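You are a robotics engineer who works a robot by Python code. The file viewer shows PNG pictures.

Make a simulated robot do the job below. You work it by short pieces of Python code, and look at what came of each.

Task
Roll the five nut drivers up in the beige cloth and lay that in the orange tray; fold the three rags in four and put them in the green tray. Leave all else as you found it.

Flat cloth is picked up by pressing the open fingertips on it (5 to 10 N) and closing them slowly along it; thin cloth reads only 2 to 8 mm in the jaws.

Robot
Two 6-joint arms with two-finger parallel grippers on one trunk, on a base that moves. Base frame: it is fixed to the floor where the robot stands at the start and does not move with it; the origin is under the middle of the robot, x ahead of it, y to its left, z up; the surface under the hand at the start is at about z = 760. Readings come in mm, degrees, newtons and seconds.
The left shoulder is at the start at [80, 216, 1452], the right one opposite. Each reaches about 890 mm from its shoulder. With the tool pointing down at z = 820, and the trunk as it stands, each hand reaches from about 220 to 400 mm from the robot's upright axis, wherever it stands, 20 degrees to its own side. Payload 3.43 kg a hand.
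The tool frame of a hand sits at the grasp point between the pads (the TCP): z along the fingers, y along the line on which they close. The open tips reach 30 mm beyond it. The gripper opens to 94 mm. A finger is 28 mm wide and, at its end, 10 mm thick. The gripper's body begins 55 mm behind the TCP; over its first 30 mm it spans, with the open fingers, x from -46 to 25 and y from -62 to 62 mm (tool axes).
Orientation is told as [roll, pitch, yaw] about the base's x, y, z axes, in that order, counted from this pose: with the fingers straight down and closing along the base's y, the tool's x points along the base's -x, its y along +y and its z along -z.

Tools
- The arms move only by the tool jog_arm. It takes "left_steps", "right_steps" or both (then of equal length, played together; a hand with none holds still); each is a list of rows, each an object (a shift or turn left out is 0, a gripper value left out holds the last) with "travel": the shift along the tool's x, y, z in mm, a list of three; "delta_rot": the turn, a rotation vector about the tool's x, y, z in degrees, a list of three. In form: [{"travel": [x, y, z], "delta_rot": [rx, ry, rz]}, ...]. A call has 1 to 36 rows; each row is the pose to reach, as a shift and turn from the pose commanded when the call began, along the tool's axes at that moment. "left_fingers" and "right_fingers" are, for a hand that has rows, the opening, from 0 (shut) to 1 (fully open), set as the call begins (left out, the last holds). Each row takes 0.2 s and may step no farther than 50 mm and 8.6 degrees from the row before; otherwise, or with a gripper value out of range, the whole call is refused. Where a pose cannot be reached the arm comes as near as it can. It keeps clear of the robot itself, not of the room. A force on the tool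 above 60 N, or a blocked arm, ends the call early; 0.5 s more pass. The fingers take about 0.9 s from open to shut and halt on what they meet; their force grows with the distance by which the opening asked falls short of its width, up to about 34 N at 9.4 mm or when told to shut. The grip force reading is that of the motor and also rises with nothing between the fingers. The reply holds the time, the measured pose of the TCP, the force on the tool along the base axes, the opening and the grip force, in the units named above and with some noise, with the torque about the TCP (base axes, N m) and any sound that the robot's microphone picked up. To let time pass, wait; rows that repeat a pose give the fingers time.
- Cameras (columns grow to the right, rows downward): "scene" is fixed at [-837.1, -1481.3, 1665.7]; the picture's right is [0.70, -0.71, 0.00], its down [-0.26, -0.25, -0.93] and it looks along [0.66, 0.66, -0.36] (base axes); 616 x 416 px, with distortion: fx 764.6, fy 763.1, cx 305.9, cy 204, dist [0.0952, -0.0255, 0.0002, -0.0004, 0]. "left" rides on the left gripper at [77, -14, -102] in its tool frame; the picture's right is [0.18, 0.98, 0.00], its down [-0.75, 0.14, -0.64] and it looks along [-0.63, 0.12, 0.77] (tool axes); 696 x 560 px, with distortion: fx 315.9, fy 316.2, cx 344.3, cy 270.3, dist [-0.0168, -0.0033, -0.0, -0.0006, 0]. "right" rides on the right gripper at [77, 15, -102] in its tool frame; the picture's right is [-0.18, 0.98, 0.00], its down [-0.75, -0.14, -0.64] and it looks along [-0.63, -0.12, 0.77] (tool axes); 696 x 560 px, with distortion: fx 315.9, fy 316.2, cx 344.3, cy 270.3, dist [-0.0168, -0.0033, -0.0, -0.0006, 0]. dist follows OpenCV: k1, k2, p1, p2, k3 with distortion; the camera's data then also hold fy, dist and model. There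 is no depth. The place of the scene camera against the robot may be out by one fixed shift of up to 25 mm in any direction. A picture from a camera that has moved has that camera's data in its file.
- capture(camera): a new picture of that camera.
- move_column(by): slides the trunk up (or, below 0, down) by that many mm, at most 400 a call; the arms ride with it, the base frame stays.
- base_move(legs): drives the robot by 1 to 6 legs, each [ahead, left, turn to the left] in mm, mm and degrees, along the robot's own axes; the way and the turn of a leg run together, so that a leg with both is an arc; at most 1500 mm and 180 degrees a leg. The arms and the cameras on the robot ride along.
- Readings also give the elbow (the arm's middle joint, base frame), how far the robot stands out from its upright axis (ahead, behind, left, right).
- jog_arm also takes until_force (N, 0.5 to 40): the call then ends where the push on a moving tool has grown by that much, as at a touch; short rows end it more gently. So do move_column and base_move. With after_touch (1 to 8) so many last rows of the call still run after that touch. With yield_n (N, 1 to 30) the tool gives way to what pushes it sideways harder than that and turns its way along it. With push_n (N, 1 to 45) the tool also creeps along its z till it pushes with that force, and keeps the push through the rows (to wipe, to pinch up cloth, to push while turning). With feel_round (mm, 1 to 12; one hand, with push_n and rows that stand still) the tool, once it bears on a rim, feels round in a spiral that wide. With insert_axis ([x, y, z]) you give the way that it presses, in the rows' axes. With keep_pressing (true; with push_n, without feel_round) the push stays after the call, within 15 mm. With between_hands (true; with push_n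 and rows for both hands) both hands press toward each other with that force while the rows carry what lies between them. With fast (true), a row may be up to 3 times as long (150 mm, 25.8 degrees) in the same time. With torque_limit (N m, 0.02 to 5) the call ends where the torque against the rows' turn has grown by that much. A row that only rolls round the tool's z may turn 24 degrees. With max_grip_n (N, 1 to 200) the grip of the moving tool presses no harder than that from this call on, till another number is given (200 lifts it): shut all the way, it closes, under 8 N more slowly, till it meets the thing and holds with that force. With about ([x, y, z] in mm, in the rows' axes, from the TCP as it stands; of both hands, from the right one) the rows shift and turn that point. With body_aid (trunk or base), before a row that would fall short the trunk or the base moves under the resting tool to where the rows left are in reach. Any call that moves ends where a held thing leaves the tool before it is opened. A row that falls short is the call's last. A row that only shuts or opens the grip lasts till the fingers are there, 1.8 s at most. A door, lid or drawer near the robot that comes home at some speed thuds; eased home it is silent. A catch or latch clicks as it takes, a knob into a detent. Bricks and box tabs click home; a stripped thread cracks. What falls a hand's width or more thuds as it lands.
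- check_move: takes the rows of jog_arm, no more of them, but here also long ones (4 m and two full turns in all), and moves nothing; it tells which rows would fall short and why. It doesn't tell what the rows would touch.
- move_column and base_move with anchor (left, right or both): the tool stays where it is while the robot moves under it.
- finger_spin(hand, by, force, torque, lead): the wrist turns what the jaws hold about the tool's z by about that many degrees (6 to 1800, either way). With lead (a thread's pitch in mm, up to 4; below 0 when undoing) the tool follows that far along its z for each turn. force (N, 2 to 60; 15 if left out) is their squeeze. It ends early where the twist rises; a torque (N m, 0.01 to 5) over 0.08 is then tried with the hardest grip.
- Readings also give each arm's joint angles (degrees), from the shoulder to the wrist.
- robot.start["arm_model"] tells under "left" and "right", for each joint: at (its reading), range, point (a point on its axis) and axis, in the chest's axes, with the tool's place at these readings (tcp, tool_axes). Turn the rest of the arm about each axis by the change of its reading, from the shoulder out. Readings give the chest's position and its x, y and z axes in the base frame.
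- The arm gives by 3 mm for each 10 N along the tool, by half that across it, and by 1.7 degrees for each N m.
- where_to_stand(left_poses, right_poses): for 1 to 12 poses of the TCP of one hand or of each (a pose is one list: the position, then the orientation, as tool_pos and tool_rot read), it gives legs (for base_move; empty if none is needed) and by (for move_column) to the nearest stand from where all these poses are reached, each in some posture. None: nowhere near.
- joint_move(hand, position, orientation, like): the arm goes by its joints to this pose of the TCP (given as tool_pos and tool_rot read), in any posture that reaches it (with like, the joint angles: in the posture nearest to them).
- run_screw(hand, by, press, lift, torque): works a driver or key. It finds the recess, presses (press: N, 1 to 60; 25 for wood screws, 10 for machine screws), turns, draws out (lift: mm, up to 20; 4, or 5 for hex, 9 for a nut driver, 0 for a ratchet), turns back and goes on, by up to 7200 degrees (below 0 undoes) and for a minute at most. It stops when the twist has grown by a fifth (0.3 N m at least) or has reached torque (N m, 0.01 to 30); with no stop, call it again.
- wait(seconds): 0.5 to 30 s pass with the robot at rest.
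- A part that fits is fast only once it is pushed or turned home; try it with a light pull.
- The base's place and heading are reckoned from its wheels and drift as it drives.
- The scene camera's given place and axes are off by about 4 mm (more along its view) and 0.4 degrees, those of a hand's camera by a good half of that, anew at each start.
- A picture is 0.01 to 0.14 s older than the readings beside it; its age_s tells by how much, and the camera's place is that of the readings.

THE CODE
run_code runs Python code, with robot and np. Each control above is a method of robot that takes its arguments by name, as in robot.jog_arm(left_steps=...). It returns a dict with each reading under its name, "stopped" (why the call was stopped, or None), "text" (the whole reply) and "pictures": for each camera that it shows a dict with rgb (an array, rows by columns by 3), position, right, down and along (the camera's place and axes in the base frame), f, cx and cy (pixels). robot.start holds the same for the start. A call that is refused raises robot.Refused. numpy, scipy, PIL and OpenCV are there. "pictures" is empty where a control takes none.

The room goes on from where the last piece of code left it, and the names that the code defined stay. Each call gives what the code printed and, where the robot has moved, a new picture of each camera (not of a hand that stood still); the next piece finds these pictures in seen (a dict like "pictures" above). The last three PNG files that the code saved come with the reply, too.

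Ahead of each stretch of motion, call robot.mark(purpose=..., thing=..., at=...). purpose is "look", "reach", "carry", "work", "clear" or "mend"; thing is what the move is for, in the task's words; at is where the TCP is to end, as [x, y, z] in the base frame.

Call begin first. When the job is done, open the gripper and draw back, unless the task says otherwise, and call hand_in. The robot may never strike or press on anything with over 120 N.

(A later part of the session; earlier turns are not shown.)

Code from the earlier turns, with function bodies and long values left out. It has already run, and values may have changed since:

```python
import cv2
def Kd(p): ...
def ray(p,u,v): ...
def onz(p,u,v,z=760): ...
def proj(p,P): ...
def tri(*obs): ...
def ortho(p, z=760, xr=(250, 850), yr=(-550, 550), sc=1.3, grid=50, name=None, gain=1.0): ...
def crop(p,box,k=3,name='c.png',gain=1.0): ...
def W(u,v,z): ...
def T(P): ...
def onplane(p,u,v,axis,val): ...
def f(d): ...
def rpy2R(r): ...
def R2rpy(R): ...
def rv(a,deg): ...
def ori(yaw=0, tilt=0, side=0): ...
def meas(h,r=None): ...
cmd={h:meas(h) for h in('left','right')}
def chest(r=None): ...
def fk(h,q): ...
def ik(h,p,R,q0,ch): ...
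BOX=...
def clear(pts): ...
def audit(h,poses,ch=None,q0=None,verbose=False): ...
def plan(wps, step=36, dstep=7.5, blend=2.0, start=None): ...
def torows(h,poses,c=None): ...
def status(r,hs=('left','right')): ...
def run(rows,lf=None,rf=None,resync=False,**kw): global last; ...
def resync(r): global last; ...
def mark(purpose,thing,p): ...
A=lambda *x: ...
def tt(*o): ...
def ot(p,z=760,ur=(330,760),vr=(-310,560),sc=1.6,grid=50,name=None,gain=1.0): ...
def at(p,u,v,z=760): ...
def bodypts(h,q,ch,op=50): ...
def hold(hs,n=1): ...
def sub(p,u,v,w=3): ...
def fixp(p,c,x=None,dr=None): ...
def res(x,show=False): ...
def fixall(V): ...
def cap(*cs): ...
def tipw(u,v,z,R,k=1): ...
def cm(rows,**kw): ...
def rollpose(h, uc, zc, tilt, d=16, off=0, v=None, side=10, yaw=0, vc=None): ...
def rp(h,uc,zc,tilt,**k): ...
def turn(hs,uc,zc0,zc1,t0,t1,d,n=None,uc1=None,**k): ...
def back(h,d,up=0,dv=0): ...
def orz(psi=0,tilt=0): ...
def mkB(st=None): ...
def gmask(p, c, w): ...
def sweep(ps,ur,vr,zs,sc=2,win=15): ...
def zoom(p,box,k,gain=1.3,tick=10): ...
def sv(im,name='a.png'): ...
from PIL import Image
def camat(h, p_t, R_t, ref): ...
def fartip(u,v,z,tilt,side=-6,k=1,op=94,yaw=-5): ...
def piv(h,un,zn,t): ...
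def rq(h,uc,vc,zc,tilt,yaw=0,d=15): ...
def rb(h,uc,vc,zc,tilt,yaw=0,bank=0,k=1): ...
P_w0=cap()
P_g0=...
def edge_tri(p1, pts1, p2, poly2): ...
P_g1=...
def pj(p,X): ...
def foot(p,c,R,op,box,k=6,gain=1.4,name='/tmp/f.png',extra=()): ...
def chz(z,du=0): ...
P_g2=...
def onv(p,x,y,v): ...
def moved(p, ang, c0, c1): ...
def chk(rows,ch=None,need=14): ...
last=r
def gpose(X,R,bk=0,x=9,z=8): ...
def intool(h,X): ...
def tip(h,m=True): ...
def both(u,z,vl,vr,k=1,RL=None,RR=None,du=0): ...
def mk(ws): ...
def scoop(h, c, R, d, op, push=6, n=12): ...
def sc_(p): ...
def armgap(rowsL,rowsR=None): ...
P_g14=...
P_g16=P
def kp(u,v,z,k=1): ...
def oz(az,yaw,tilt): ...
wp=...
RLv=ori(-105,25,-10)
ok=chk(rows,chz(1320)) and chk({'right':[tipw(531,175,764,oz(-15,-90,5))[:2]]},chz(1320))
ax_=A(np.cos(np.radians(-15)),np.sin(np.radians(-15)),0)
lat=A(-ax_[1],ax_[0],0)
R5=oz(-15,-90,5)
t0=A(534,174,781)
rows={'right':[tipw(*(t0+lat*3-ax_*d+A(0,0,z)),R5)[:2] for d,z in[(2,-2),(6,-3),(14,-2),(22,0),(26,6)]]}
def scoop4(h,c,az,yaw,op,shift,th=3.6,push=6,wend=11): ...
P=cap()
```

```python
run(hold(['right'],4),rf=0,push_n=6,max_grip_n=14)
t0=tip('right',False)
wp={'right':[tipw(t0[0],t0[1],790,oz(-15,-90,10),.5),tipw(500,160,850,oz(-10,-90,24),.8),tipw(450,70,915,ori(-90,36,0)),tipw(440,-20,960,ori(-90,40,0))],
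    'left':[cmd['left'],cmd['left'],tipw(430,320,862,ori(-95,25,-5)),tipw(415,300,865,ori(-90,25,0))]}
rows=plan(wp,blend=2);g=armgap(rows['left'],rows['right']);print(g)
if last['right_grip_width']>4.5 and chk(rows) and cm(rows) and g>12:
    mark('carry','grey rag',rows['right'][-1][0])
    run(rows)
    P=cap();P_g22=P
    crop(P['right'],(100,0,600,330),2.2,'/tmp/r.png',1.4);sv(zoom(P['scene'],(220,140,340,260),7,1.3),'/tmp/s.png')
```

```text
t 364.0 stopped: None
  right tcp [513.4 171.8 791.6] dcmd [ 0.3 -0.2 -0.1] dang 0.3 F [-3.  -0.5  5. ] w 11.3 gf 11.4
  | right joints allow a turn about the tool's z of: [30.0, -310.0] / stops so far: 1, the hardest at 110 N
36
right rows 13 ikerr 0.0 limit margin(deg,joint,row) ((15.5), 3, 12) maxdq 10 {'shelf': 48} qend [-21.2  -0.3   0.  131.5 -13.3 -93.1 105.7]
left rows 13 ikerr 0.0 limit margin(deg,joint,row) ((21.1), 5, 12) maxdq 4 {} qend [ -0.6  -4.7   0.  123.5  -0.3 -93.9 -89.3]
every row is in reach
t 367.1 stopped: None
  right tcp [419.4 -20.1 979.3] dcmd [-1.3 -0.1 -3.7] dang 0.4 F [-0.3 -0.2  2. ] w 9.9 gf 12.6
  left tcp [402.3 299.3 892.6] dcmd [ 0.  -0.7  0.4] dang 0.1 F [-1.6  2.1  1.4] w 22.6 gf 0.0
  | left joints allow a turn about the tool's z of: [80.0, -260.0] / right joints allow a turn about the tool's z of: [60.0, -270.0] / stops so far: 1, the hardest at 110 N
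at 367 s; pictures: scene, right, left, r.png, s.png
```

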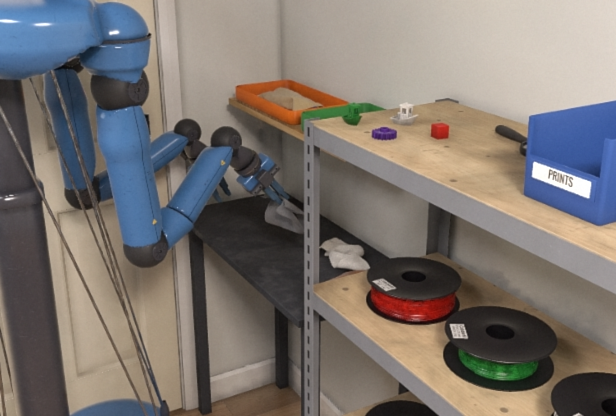

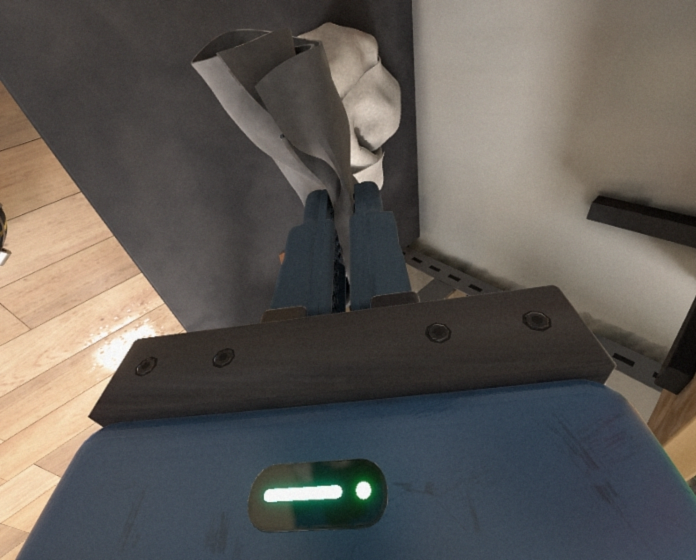

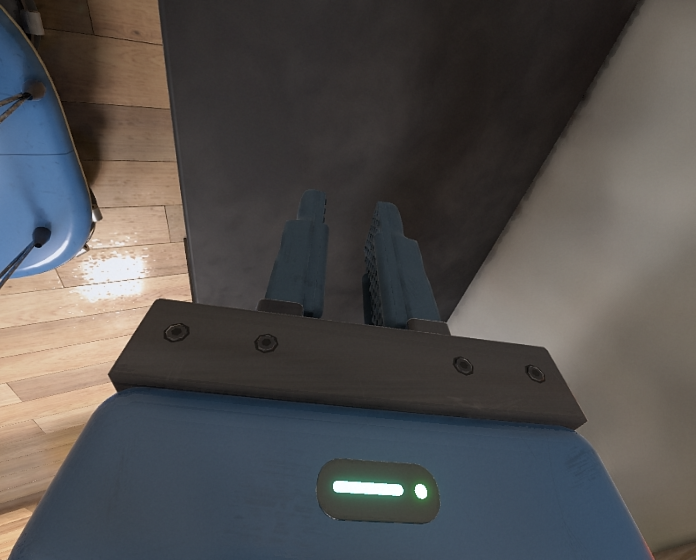

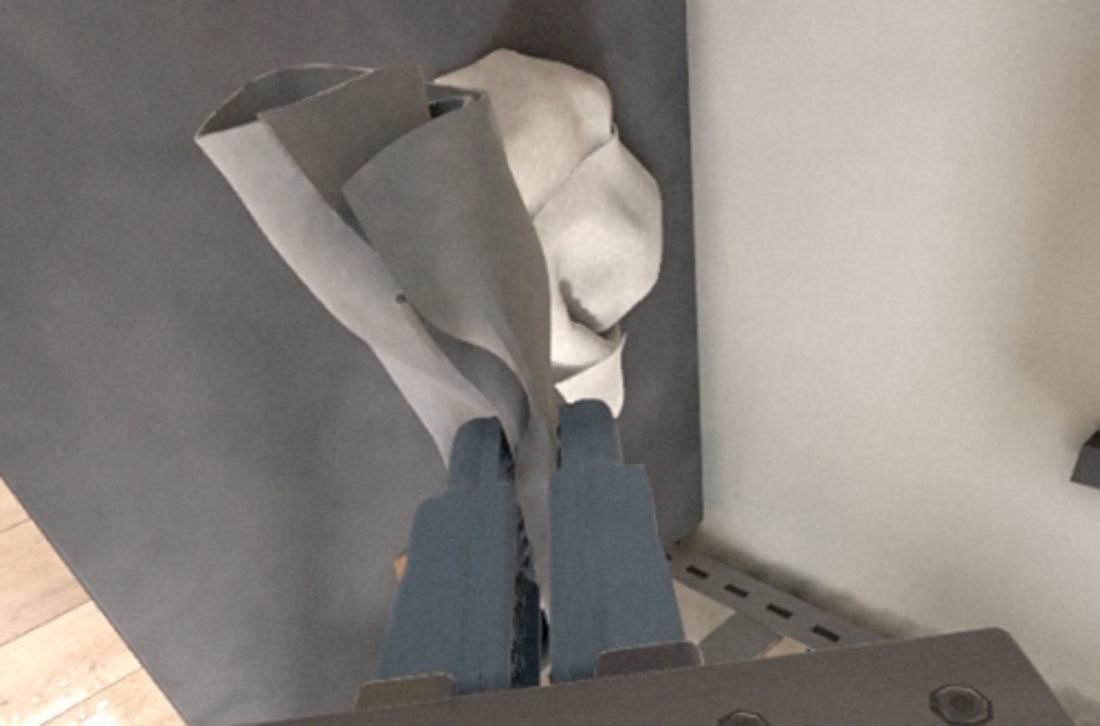

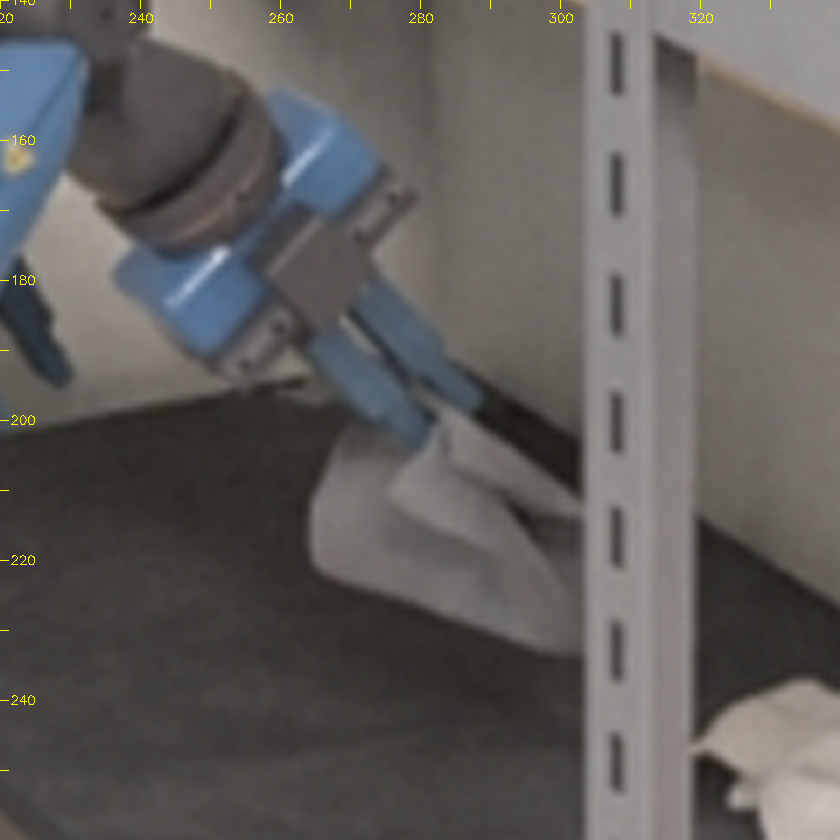

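```python
BOX['gtray']=([511,-185,1122],[517,28,1170]);BOX['gL']=([511,20,1122],[725,28,1170]);BOX['gR']=([511,-185,1122],[725,-177,1170])
VT=-82
def tray_in(): return {'right':[tipw(425,-50,1200,ori(-90,42,0)),tipw(465,VT,1292,ori(-90,45,0)),tipw(570,VT,1290,ori(-90,38,0)),tipw(628,VT,1245,ori(-90,33,0),.7)]}
def tray_down(z0): return {'right':[tipw(u,VT,z0+z,ori(-90,t,0))[:2] for u,z,t in[(631,108,32),(632,96,32),(628,82,31),(620,66,30),(610,50,29),(600,35,28),(592,23,27),(587,15,26)]]}
mark('carry','grey rag',tray_down(1124)['right'][-1][0])
r=robot.move_column(by=186);resync(r)
rows=plan(tray_in(),blend=2.5);chk(tray_down(1124))
if chk(rows) and cm(rows):
    run(rows)
    P=cap();P_g23=P
    crop(P['right'],(0,0,696,400),1.6,'/tmp/r.png',1.2);sv(zoom(P['scene'],(270,30,400,140),7,1.2),'/tmp/s.png')
```

```text
t 370.0 stopped: None
  left tcp [ 402.3  298.9 1077.7] dcmd [0. 0. 0.] dang 0.0 F [-0.5  2.2  1.9] w 22.6 gf 0.0
  right tcp [ 419.7  -20.  1165.2] dcmd [0. 0. 0.] dang 0.0 F [-0.6 -1.9  0.2] w 9.9 gf 12.5
  | stops so far: 1, the hardest at 110 N
  base [-64.4  88. ] -15.3 chest [ -67.5   89.  1506.2]
right rows 8 ikerr 0.0 limit margin(deg,joint,row) ((12.6), 5, 0) maxdq 37 {'gtray': 25, 'gR': 55} qend [ -5.7  26.3   0.   98.8  -2.4 -99.2  94.5]
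right rows 14 ikerr 0.0 limit margin(deg,joint,row) ((0.7), 5, 6) maxdq 7 {} qend [  -5.5   36.5    0.   100.    -3.  -103.6   93.7]
every row is in reach
t 373.5 stopped: None
  right tcp [ 611.5  -83.1 1270.8] dcmd [-0.1 -1.1  0.6] dang 0.4 F [-0.8 -1.3  0.3] w 9.9 gf 12.5
  | right joints allow a turn about the tool's z of: [70.0, -260.0] / stops so far: 1, the hardest at 110 N
at 373 s; pictures: scene, right, left, r.png, s.png
```

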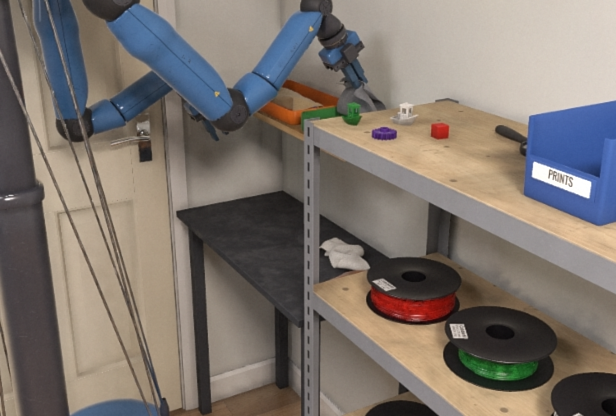

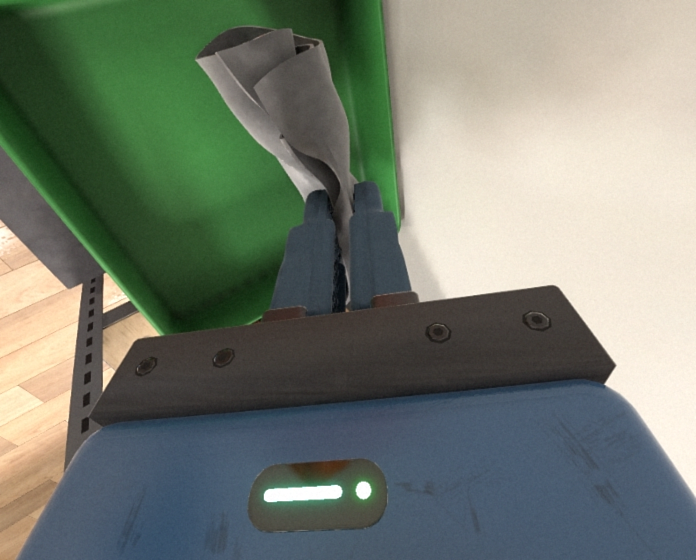

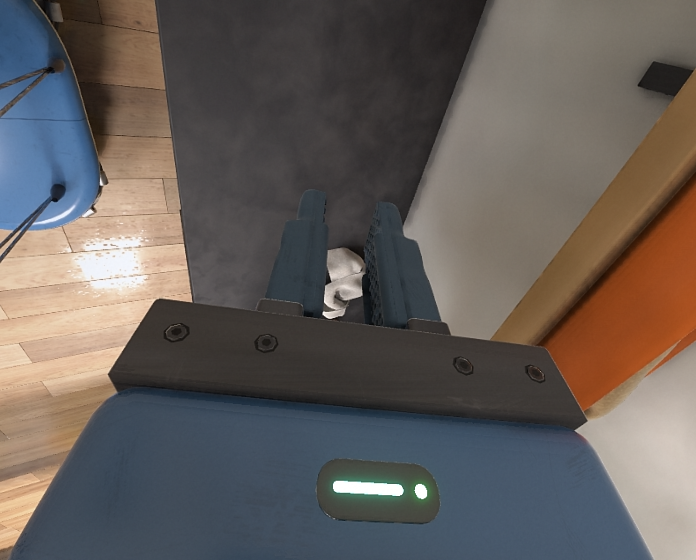

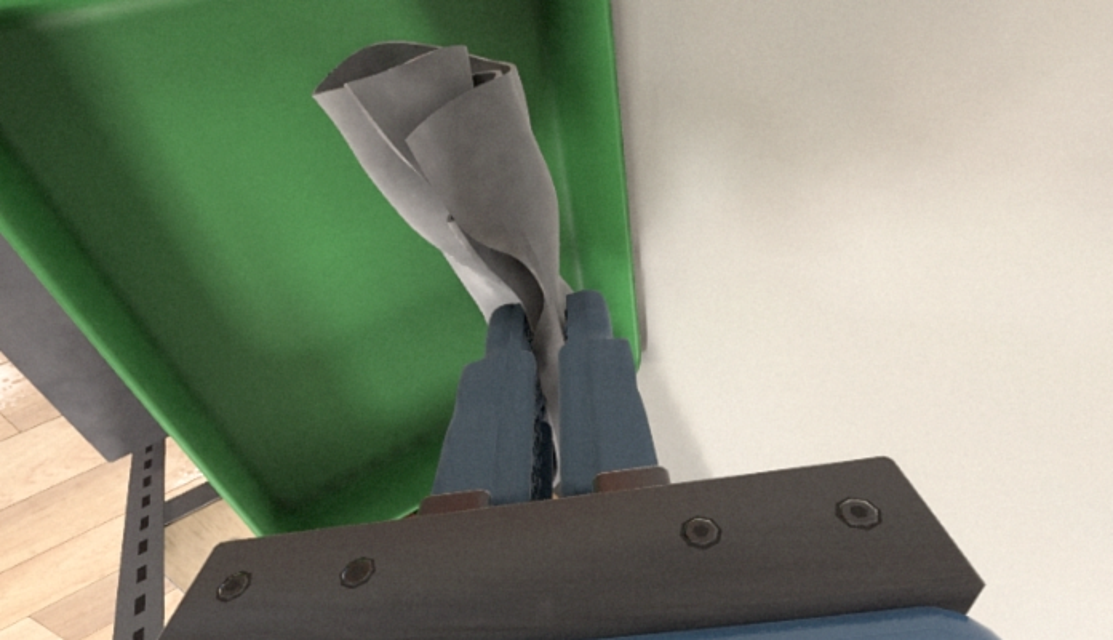

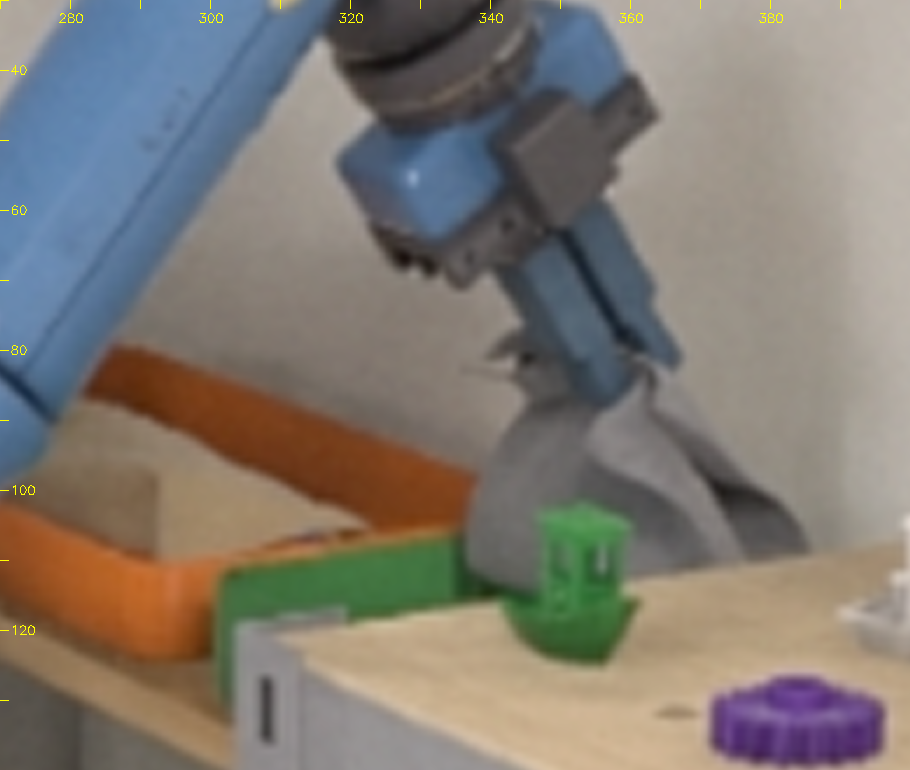

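```python
def tray_down(z0): return {'right':[tipw(u,VT,z0+z,ori(-90,t,0))[:2] for u,z,t in[(642,120,33),(656,112,33),(660,99,33),(652,84,32),(637,66,31),(620,49,30),(605,34,29),(594,23,27),(588,16,26)]]}
rows=tray_down(1124)
if chk(rows) and cm(rows):
    run({'right':rows['right'][:6]})
    run({'right':rows['right'][6:]},until_force=7)
    P=cap();P_g24=P
    crop(P['right'],(0,0,696,400),1.6,'/tmp/r.png',1.3)
```

```text
right rows 9 ikerr 0.0 limit margin(deg,joint,row) ((13.3), 5, 0) maxdq 4 {'gtray': 26, 'gR': 55} qend [ -5.7  26.5   0.   98.6  -2.4 -99.2  94.5]
every row is in reach
t 375.1 stopped: None
  right tcp [ 604.3  -83.2 1200.1] dcmd [-0.7 -1.2  1.1] dang 0.4 F [ 1.4 -2.1  0.4] w 9.9 gf 12.5
  | right joints allow a turn about the tool's z of: [70.0, -260.0] / stops so far: 1, the hardest at 110 N
t 377.1 stopped: None
  right tcp [ 574.4  -83.2 1168. ] dcmd [-0.5 -1.2  1. ] dang 0.4 F [ 1.8 -2.2 -0.7] w 9.9 gf 12.7
  | right joints allow a turn about the tool's z of: [70.0, -260.0] / stops so far: 1, the hardest at 110 N
at 377 s; pictures: scene, right, r.png
```

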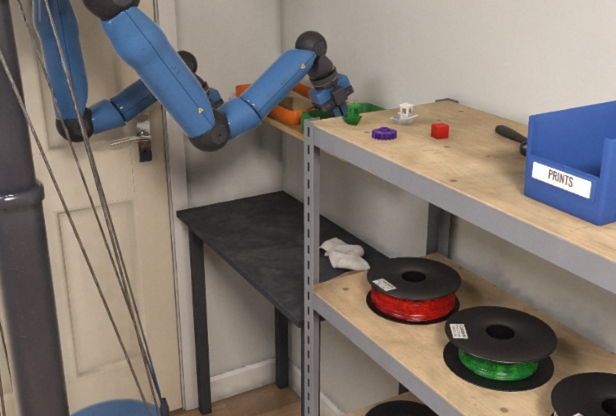

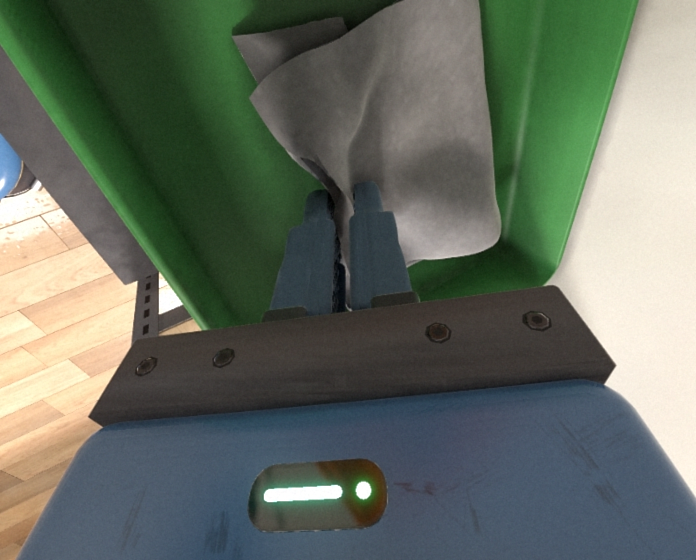

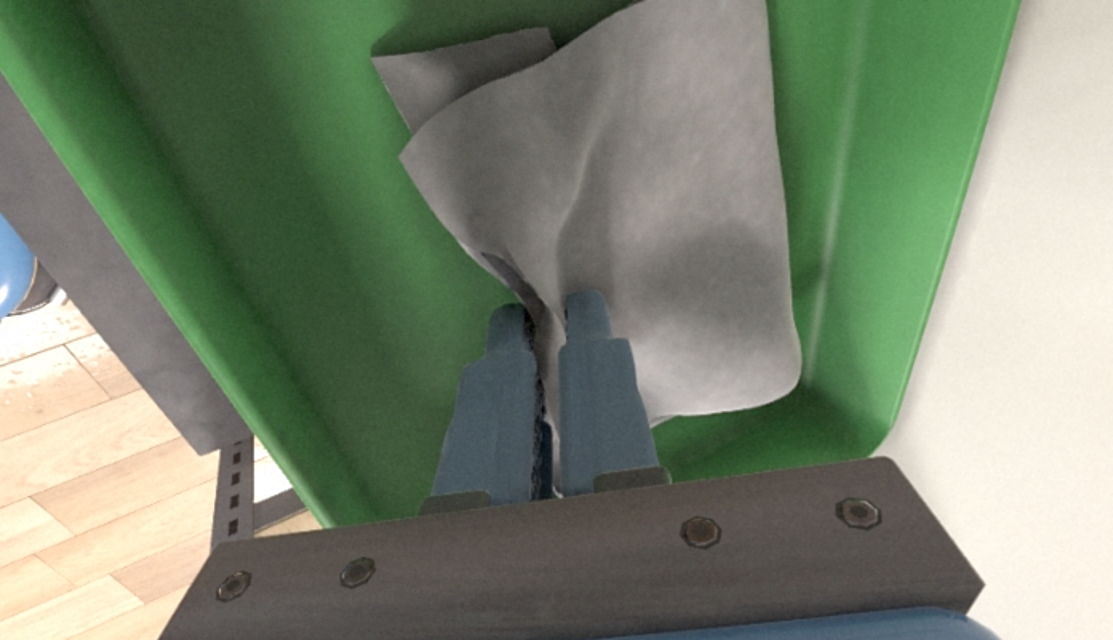

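```python
import inspect, time
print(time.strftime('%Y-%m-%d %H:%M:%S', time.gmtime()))
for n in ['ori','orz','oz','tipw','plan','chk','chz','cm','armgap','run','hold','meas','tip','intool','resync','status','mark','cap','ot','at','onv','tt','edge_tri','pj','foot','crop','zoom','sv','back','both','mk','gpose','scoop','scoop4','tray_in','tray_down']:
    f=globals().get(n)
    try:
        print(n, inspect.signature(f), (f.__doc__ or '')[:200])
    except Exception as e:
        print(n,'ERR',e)
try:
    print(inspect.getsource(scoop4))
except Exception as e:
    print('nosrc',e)
status()
```

```text
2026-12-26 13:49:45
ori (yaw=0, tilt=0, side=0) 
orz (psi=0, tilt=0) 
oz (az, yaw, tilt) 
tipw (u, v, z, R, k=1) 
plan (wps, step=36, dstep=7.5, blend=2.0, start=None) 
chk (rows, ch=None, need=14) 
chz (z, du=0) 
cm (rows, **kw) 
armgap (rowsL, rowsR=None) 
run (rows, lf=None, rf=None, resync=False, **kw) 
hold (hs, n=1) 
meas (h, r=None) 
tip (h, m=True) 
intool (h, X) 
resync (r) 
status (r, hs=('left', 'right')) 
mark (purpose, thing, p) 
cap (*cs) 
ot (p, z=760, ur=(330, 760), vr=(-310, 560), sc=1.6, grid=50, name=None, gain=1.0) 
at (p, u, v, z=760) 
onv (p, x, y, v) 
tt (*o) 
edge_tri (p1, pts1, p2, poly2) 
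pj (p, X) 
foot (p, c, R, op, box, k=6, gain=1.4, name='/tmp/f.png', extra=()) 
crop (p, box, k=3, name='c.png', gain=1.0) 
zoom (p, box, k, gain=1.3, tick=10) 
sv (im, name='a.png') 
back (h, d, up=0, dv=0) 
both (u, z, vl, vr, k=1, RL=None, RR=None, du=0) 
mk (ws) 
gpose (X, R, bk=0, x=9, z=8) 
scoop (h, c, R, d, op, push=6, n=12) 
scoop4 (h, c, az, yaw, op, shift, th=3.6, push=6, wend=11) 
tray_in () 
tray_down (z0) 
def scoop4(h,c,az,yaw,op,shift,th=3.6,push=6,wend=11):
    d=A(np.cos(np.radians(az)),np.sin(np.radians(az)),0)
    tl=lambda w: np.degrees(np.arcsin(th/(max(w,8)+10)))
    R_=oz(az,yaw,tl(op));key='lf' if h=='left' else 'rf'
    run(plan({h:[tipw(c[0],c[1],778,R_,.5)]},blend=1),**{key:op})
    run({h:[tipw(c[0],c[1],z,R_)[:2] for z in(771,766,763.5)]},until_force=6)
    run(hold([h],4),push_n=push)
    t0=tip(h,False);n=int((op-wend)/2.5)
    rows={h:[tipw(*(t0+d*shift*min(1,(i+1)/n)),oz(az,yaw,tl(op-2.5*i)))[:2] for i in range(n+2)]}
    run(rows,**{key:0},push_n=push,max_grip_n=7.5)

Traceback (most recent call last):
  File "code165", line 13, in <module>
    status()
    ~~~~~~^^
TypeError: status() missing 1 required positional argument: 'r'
at 377 s; pictures: none, as the robot has not moved
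```

```python
P=cap()
Image.fromarray(P['right']['rgb']).save('/tmp/r.png')
crop(P['scene'],(100,20,516,416),2.2,'/tmp/s.png')
Image.fromarray(P['left']['rgb']).save('/tmp/l.png')
status(last)
print(tip('right'),cmd['right'][1].round(2))
```

```text
t 377.1 stopped: None
  left tcp [ 402.2  298.9 1078.3] dcmd [-0.1 -0.   0.6] dang 0.0 F [-1.3  1.6  2.8] w 22.6 gf 0.1
  right tcp [ 574.4  -83.2 1168. ] dcmd [-0.5 -1.2  1. ] dang 0.4 F [ 1.8 -2.2 -0.7] w 9.9 gf 12.7
  | right joints allow a turn about the tool's z of: [70.0, -260.0] / stops so far: 1, the hardest at 110 N
[ 587.5  -83.2 1141. ] [[-0.   0.9  0.4]
 [ 1.   0.   0. ]
 [-0.   0.4 -0.9]]
at 377 s; pictures: r.png, s.png, l.png
```

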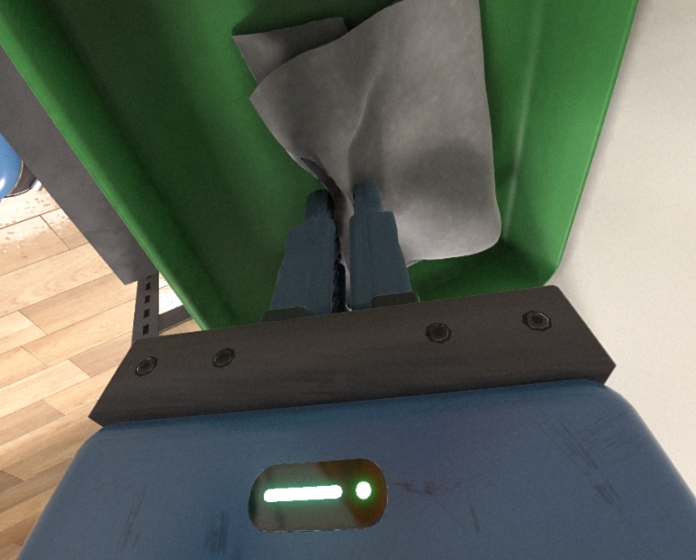

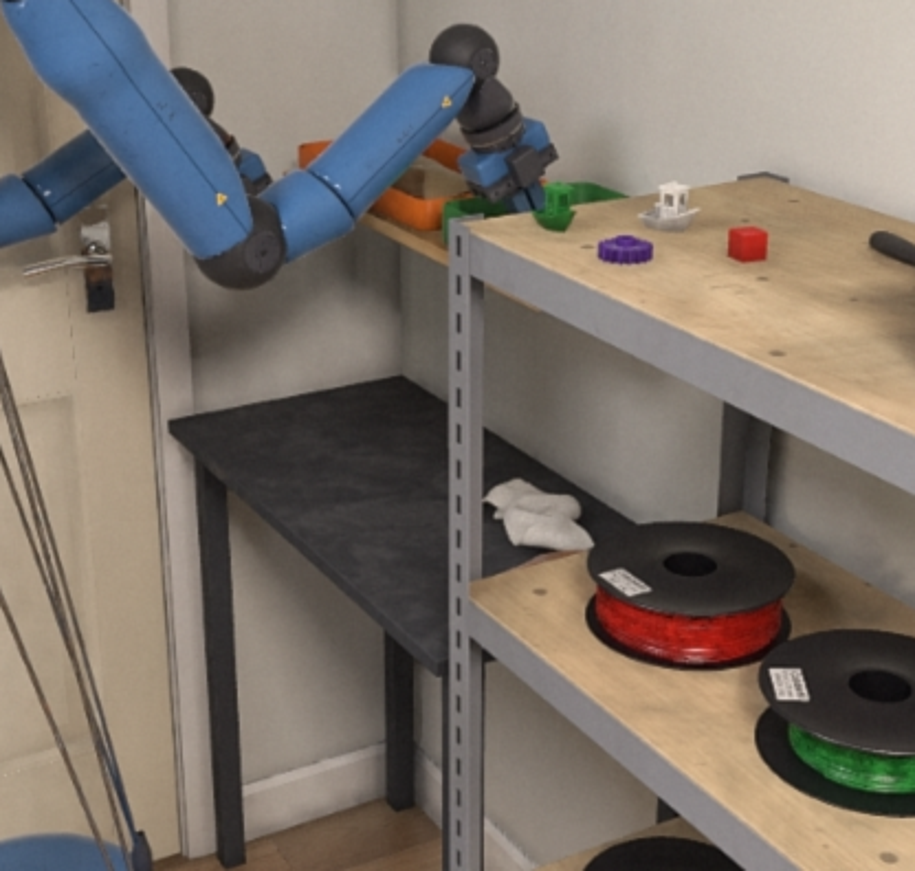

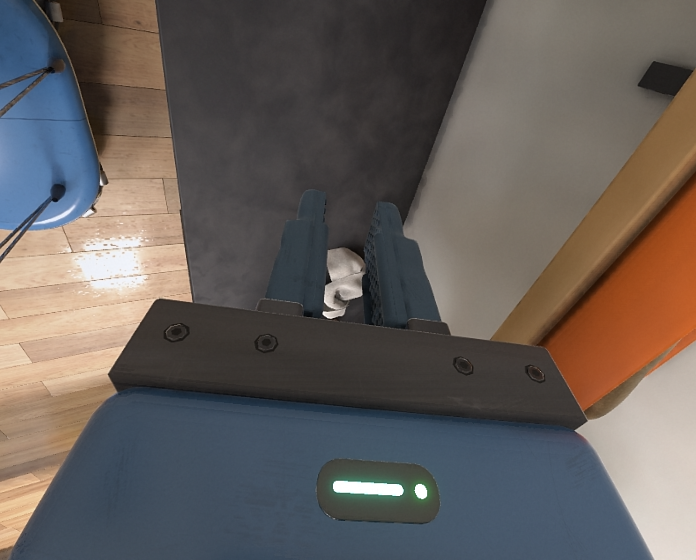

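```python
R_=ori(-90,26,0)
rel={'right':[tipw(585,VT,1142,R_)[:2],tipw(581,VT,1144,R_)[:2],tipw(578,VT,1146,R_)[:2],tipw(577,VT,1148,R_)[:2],tipw(577,VT,1150,R_)[:2]]}
up=plan({'right':[tipw(574,VT,1185,ori(-90,28,0),.6),tipw(580,VT,1255,ori(-90,36,0))]},blend=1.5,start={'right':rel['right'][-1]})
rows={'right':rel['right']+up['right']}
if chk(rows,need=5) and cm(rows):
    mark('clear','grey rag in the green tray',(580,VT,1255))
    run(rows,rf=40,max_grip_n=200)
```

```text
right rows 10 ikerr 0.0 limit margin(deg,joint,row) ((7.4), 5, 9) maxdq 3 {'gtray': 28, 'gR': 57} qend [  -6.2   30.2    0.   113.2   -3.7 -107.6   93.7]
every row is in reach
t 379.7 stopped: None
  right tcp [ 562.2  -83.3 1280.1] dcmd [-0.1 -1.3  0.8] dang 0.5 F [-0.8  0.5 -0.3] w 40.0 gf 0.1
  | right joints allow a turn about the tool's z of: [70.0, -260.0] / stops so far: 1, the hardest at 110 N
at 380 s; pictures: scene, right
```

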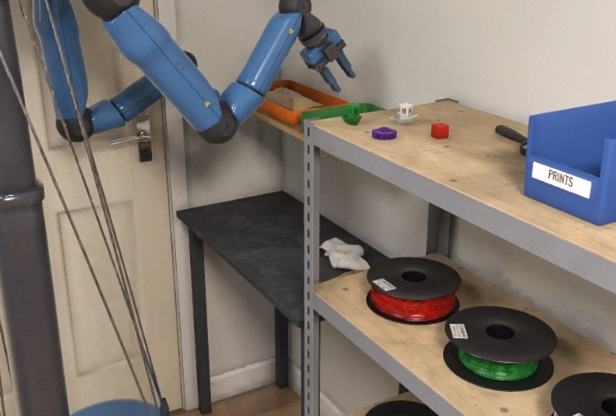

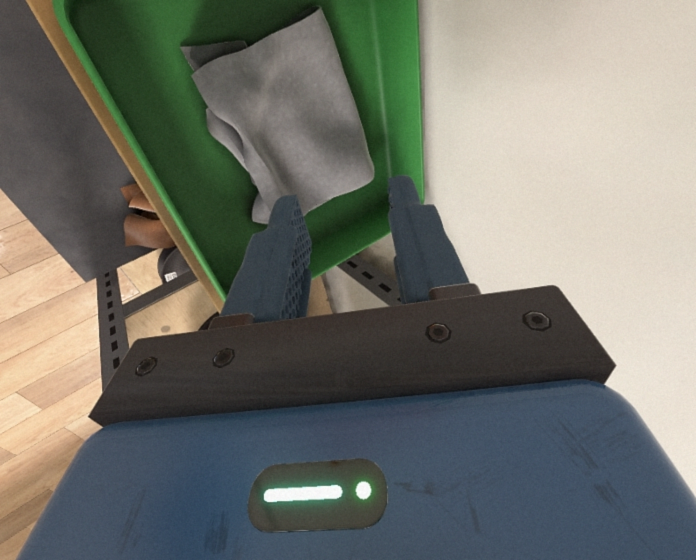

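```python
P_t1=fixall(dict(seen)) if 'right' in seen else None
P_t1=cap('right')
ot(P_t1['right'],z=1132,ur=(500,740),vr=(-200,50),sc=3.5,grid=25,name='/tmp/o.png',gain=1.3)
crop(P_t1['right'],(140,0,440,260),3.2,'/tmp/c.png',gain=1.3)
```

```text
at 380 s; pictures: o.png, c.png
```

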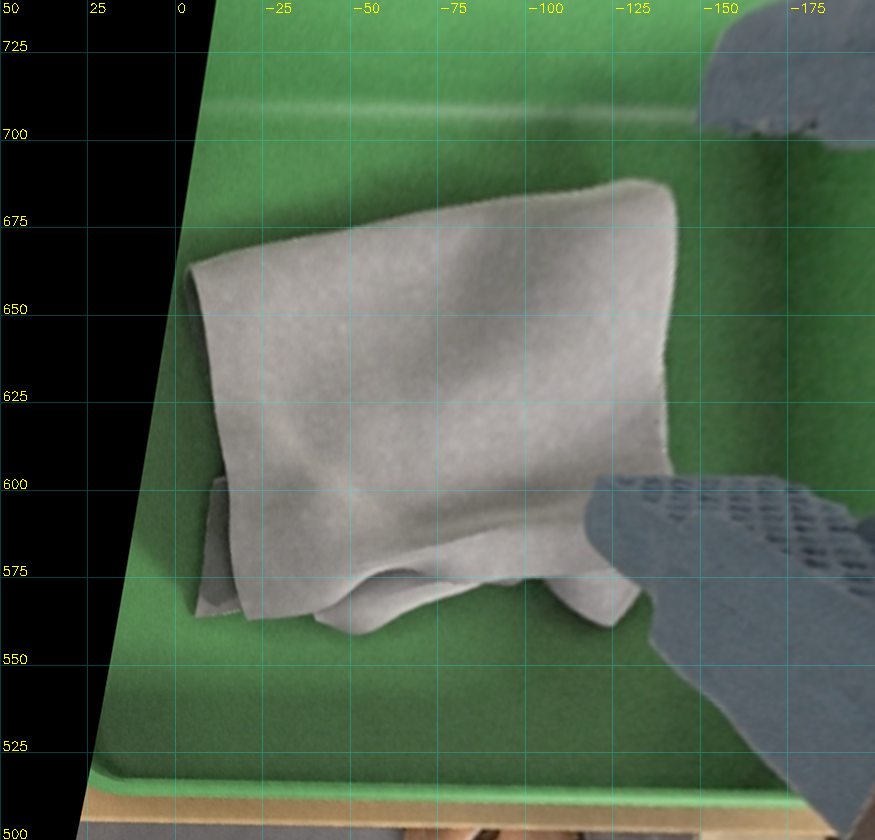

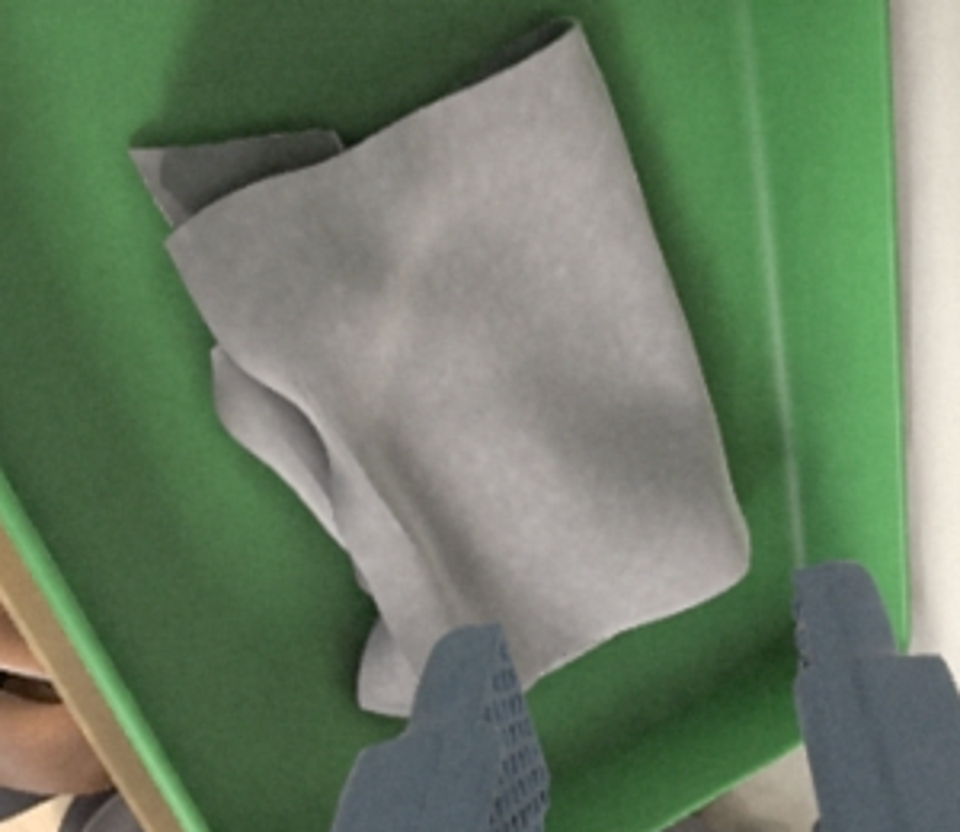

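```python
ot(P_w0['right'],z=763,ur=(400,730),vr=(-290,100),sc=2.4,grid=25,name='/tmp/o1.png',gain=1.0)
ot(P_g2['right'],z=763,ur=(400,730),vr=(-290,100),sc=2.4,grid=25,name='/tmp/o2.png',gain=1.0)
ot(P_g14['left'],z=763,ur=(400,730),vr=(-290,100),sc=2.4,grid=25,name='/tmp/o3.png',gain=1.0)
for n,p in [('w0',P_w0['right']),('g2',P_g2['right']),('g14',P_g14['left'])]: print(n,T(p['position']),T(p['along']).round(2))
```

```text
w0 [ 320.   -28.4 1099.2] [ 1.  -0.1 -0.2]
g2 [ 304.  -165.4  899.8] [0.6 0.8 0.1]
g14 [438.  214.5 963.8] [ 0.2 -0.2 -1. ]
at 380 s; pictures: o1.png, o2.png, o3.png
```

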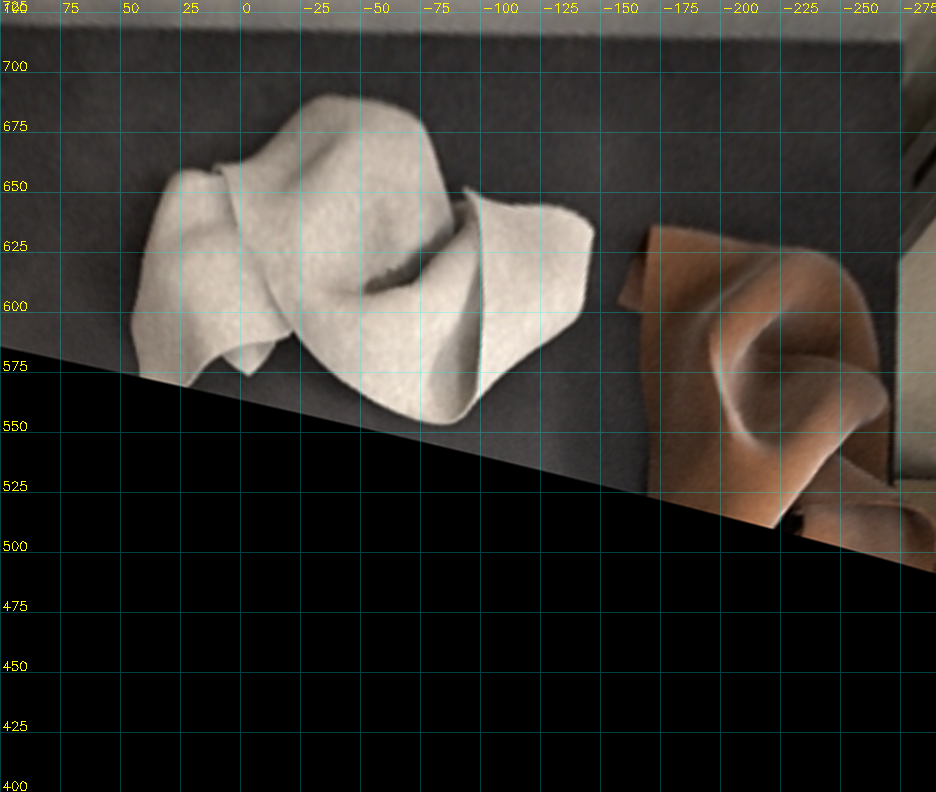

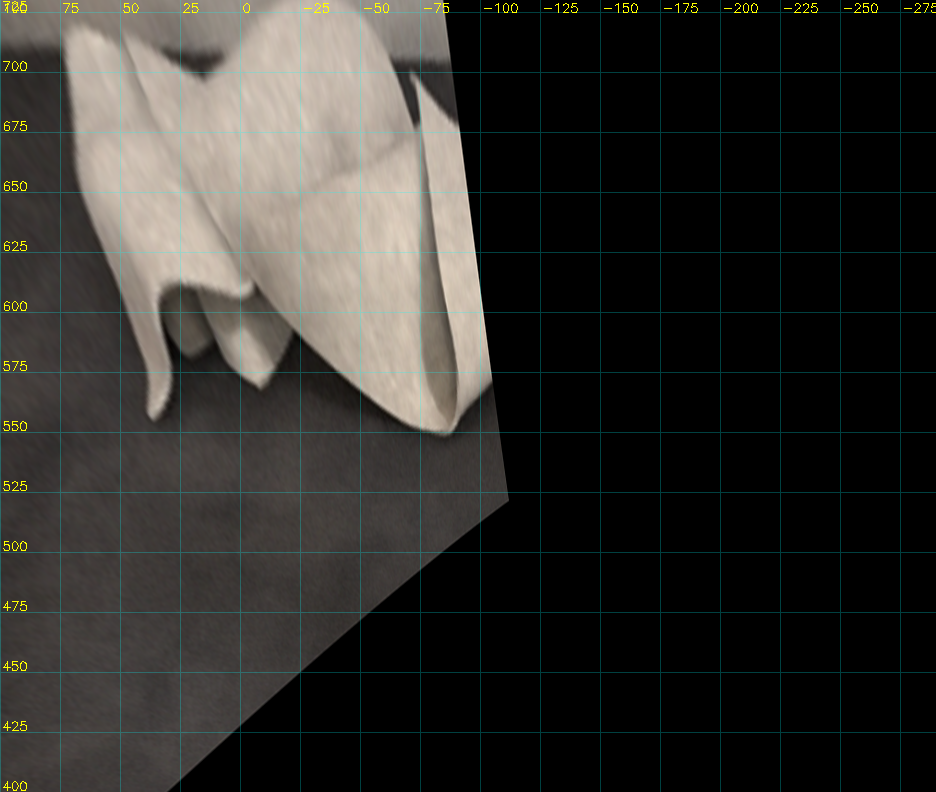

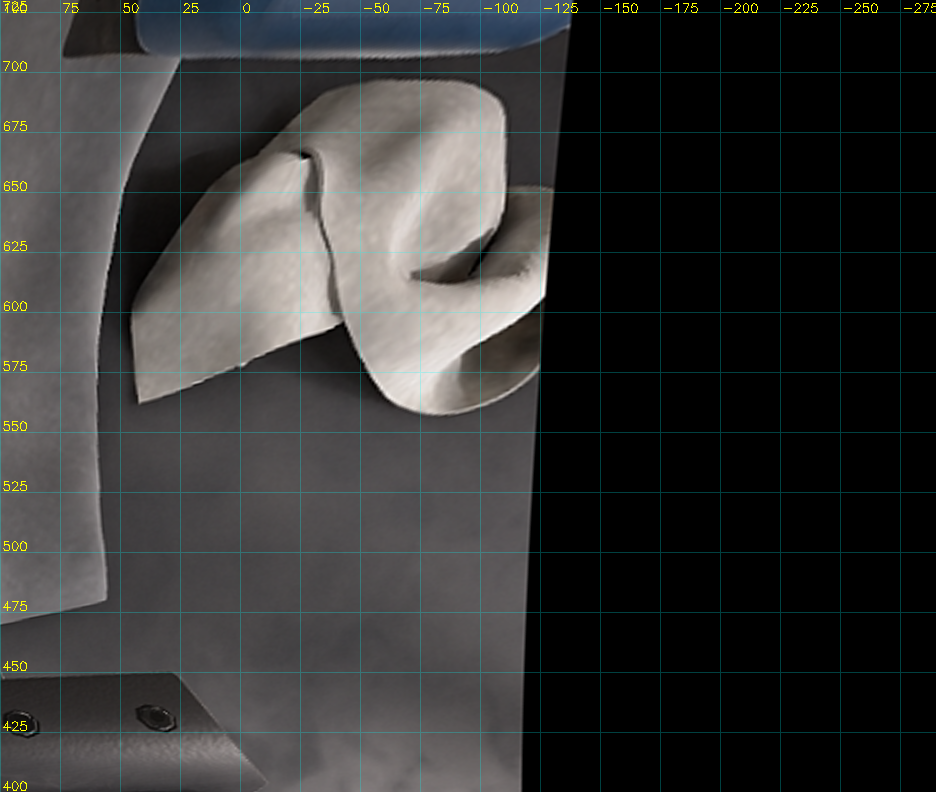

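```python
def zat(p,X,r=45,k=8,gain=1.0):
    x,y=pj(p,X)[0];box=(int(x-r),int(y-r),int(x+r),int(y+r))
    return zoom(p,box,k,gain),box
X=A(580,15,770)
ims=[]
for n,p in [('g0',P_g0['right']),('g1',P_g1['right']),('g2',P_g2['right']),('g14',P_g14['left']),('g16',P_g16['left']),('w0',P_w0['right'])]:
    print(n,T(p['position']),pj(p,X))
    try:
        im,box=zat(p,X,45,6);ims.append(np.array(im));print(box,np.array(im).shape)
    except Exception as e: print(e)
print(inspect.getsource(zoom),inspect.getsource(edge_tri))
ims=[cv2.resize(i,(540,540)) for i in ims]
while len(ims)<6: ims.append(np.zeros_like(ims[0]))
sv(np.vstack([np.hstack(ims[:3]),np.hstack(ims[3:])]),'/tmp/a.png')
```

```text
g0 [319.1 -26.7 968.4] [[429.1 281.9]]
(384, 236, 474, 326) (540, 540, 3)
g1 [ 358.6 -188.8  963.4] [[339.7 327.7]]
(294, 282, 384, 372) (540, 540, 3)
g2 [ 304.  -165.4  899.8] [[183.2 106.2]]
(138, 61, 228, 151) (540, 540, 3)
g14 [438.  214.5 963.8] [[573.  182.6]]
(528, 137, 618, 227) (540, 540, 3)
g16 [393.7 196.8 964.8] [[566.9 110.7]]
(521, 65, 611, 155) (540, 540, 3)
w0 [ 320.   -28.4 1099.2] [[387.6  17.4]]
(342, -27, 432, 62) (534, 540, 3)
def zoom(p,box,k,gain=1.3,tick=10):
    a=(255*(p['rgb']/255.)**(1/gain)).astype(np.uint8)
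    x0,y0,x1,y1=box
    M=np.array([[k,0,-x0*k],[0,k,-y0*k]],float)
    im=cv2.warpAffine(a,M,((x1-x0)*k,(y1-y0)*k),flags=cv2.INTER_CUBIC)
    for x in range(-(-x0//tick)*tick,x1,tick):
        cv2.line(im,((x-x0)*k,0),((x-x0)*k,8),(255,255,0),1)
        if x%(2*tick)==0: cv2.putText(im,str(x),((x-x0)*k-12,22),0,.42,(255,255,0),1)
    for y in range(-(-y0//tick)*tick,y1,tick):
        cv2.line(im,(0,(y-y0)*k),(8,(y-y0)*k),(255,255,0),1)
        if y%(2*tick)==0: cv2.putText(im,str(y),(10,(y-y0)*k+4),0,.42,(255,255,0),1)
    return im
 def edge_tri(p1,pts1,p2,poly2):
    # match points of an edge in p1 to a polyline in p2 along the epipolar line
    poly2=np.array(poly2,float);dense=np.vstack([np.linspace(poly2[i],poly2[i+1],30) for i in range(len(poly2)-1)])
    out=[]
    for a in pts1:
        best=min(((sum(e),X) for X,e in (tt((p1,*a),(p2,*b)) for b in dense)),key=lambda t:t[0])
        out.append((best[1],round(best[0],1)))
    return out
at 380 s; pictures: a.png
```

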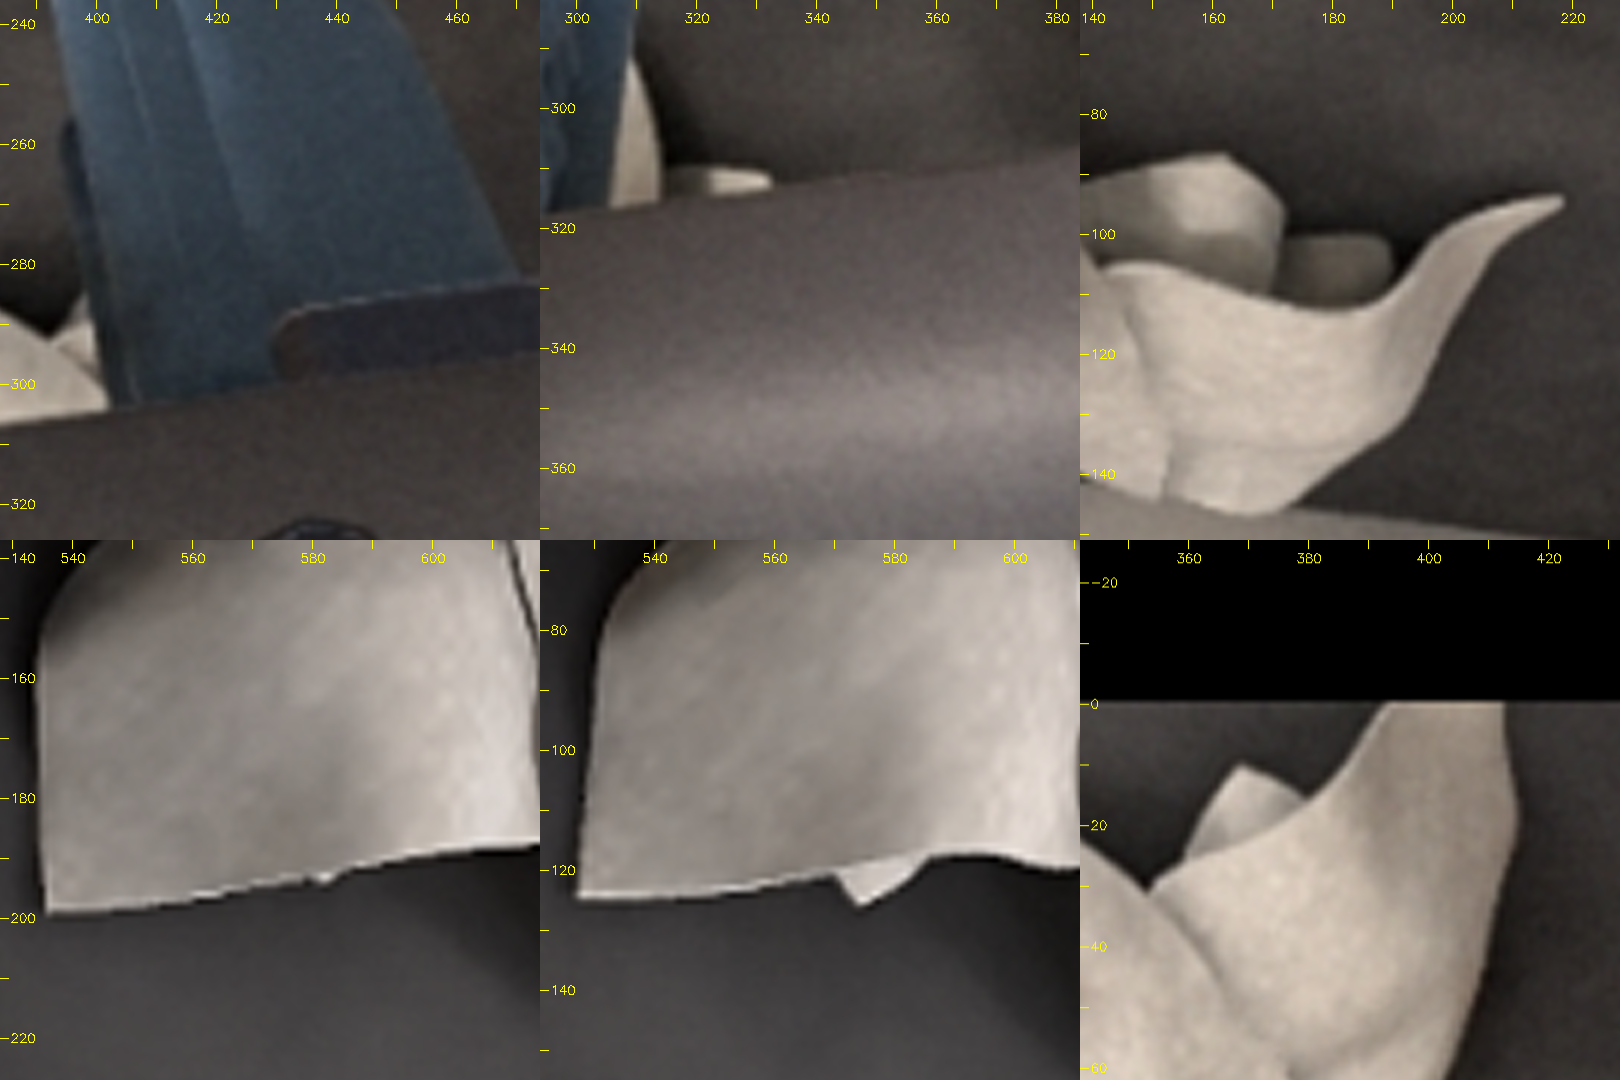

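```python
g2=P_g2['right'];g14=P_g14['left'];g16=P_g16['left']
print('corner',tt((g2,218.5,94),(g14,536,199),(g16,527.5,124.5)))
print('lobe',tt((g2,162,86.5),(g16,574.5,126),(P_w0['right'],369,10)))
for X,e in edge_tri(g2,[(210,95),(203,97.5),(198,103),(194,109),(188,112.5),(180,112.5),(170,111),(160,107),(150,105)],g16,[(527.5,124.5),(545,124.5),(560,122.5),(570,120.5),(586,117.5),(596,117.5),(608,120),(620,121)]): print(X,e)
print(at(g14,534.5,160,761),at(g16,530,90,761))
```

```text
corner (array([562.2,  41.2, 761. ]), [1.7, 1.5, 0.9])
lobe (array([577.5,  -3.1, 759.2]), [1.3, 3.1, 1.3])
[565.3  35.2 760.8] 0.2
[566.3  27.8 764.3] 0.2
[566.8  21.7 770.3] 0.0
[567.3  16.8 776.4] 0.0
[569.2  11.4 779.7] 0.2
[572.3   5.6 779.9] 0.0
[575.6  -1.3 778.7] 0.1
[579.9  -7.1 775.1] 0.0
[582.5 -13.9 773.9] 0.1
[596.5  43.2 761. ] [592.   44.1 761. ]
at 380 s; pictures: none, as the robot has not moved
```

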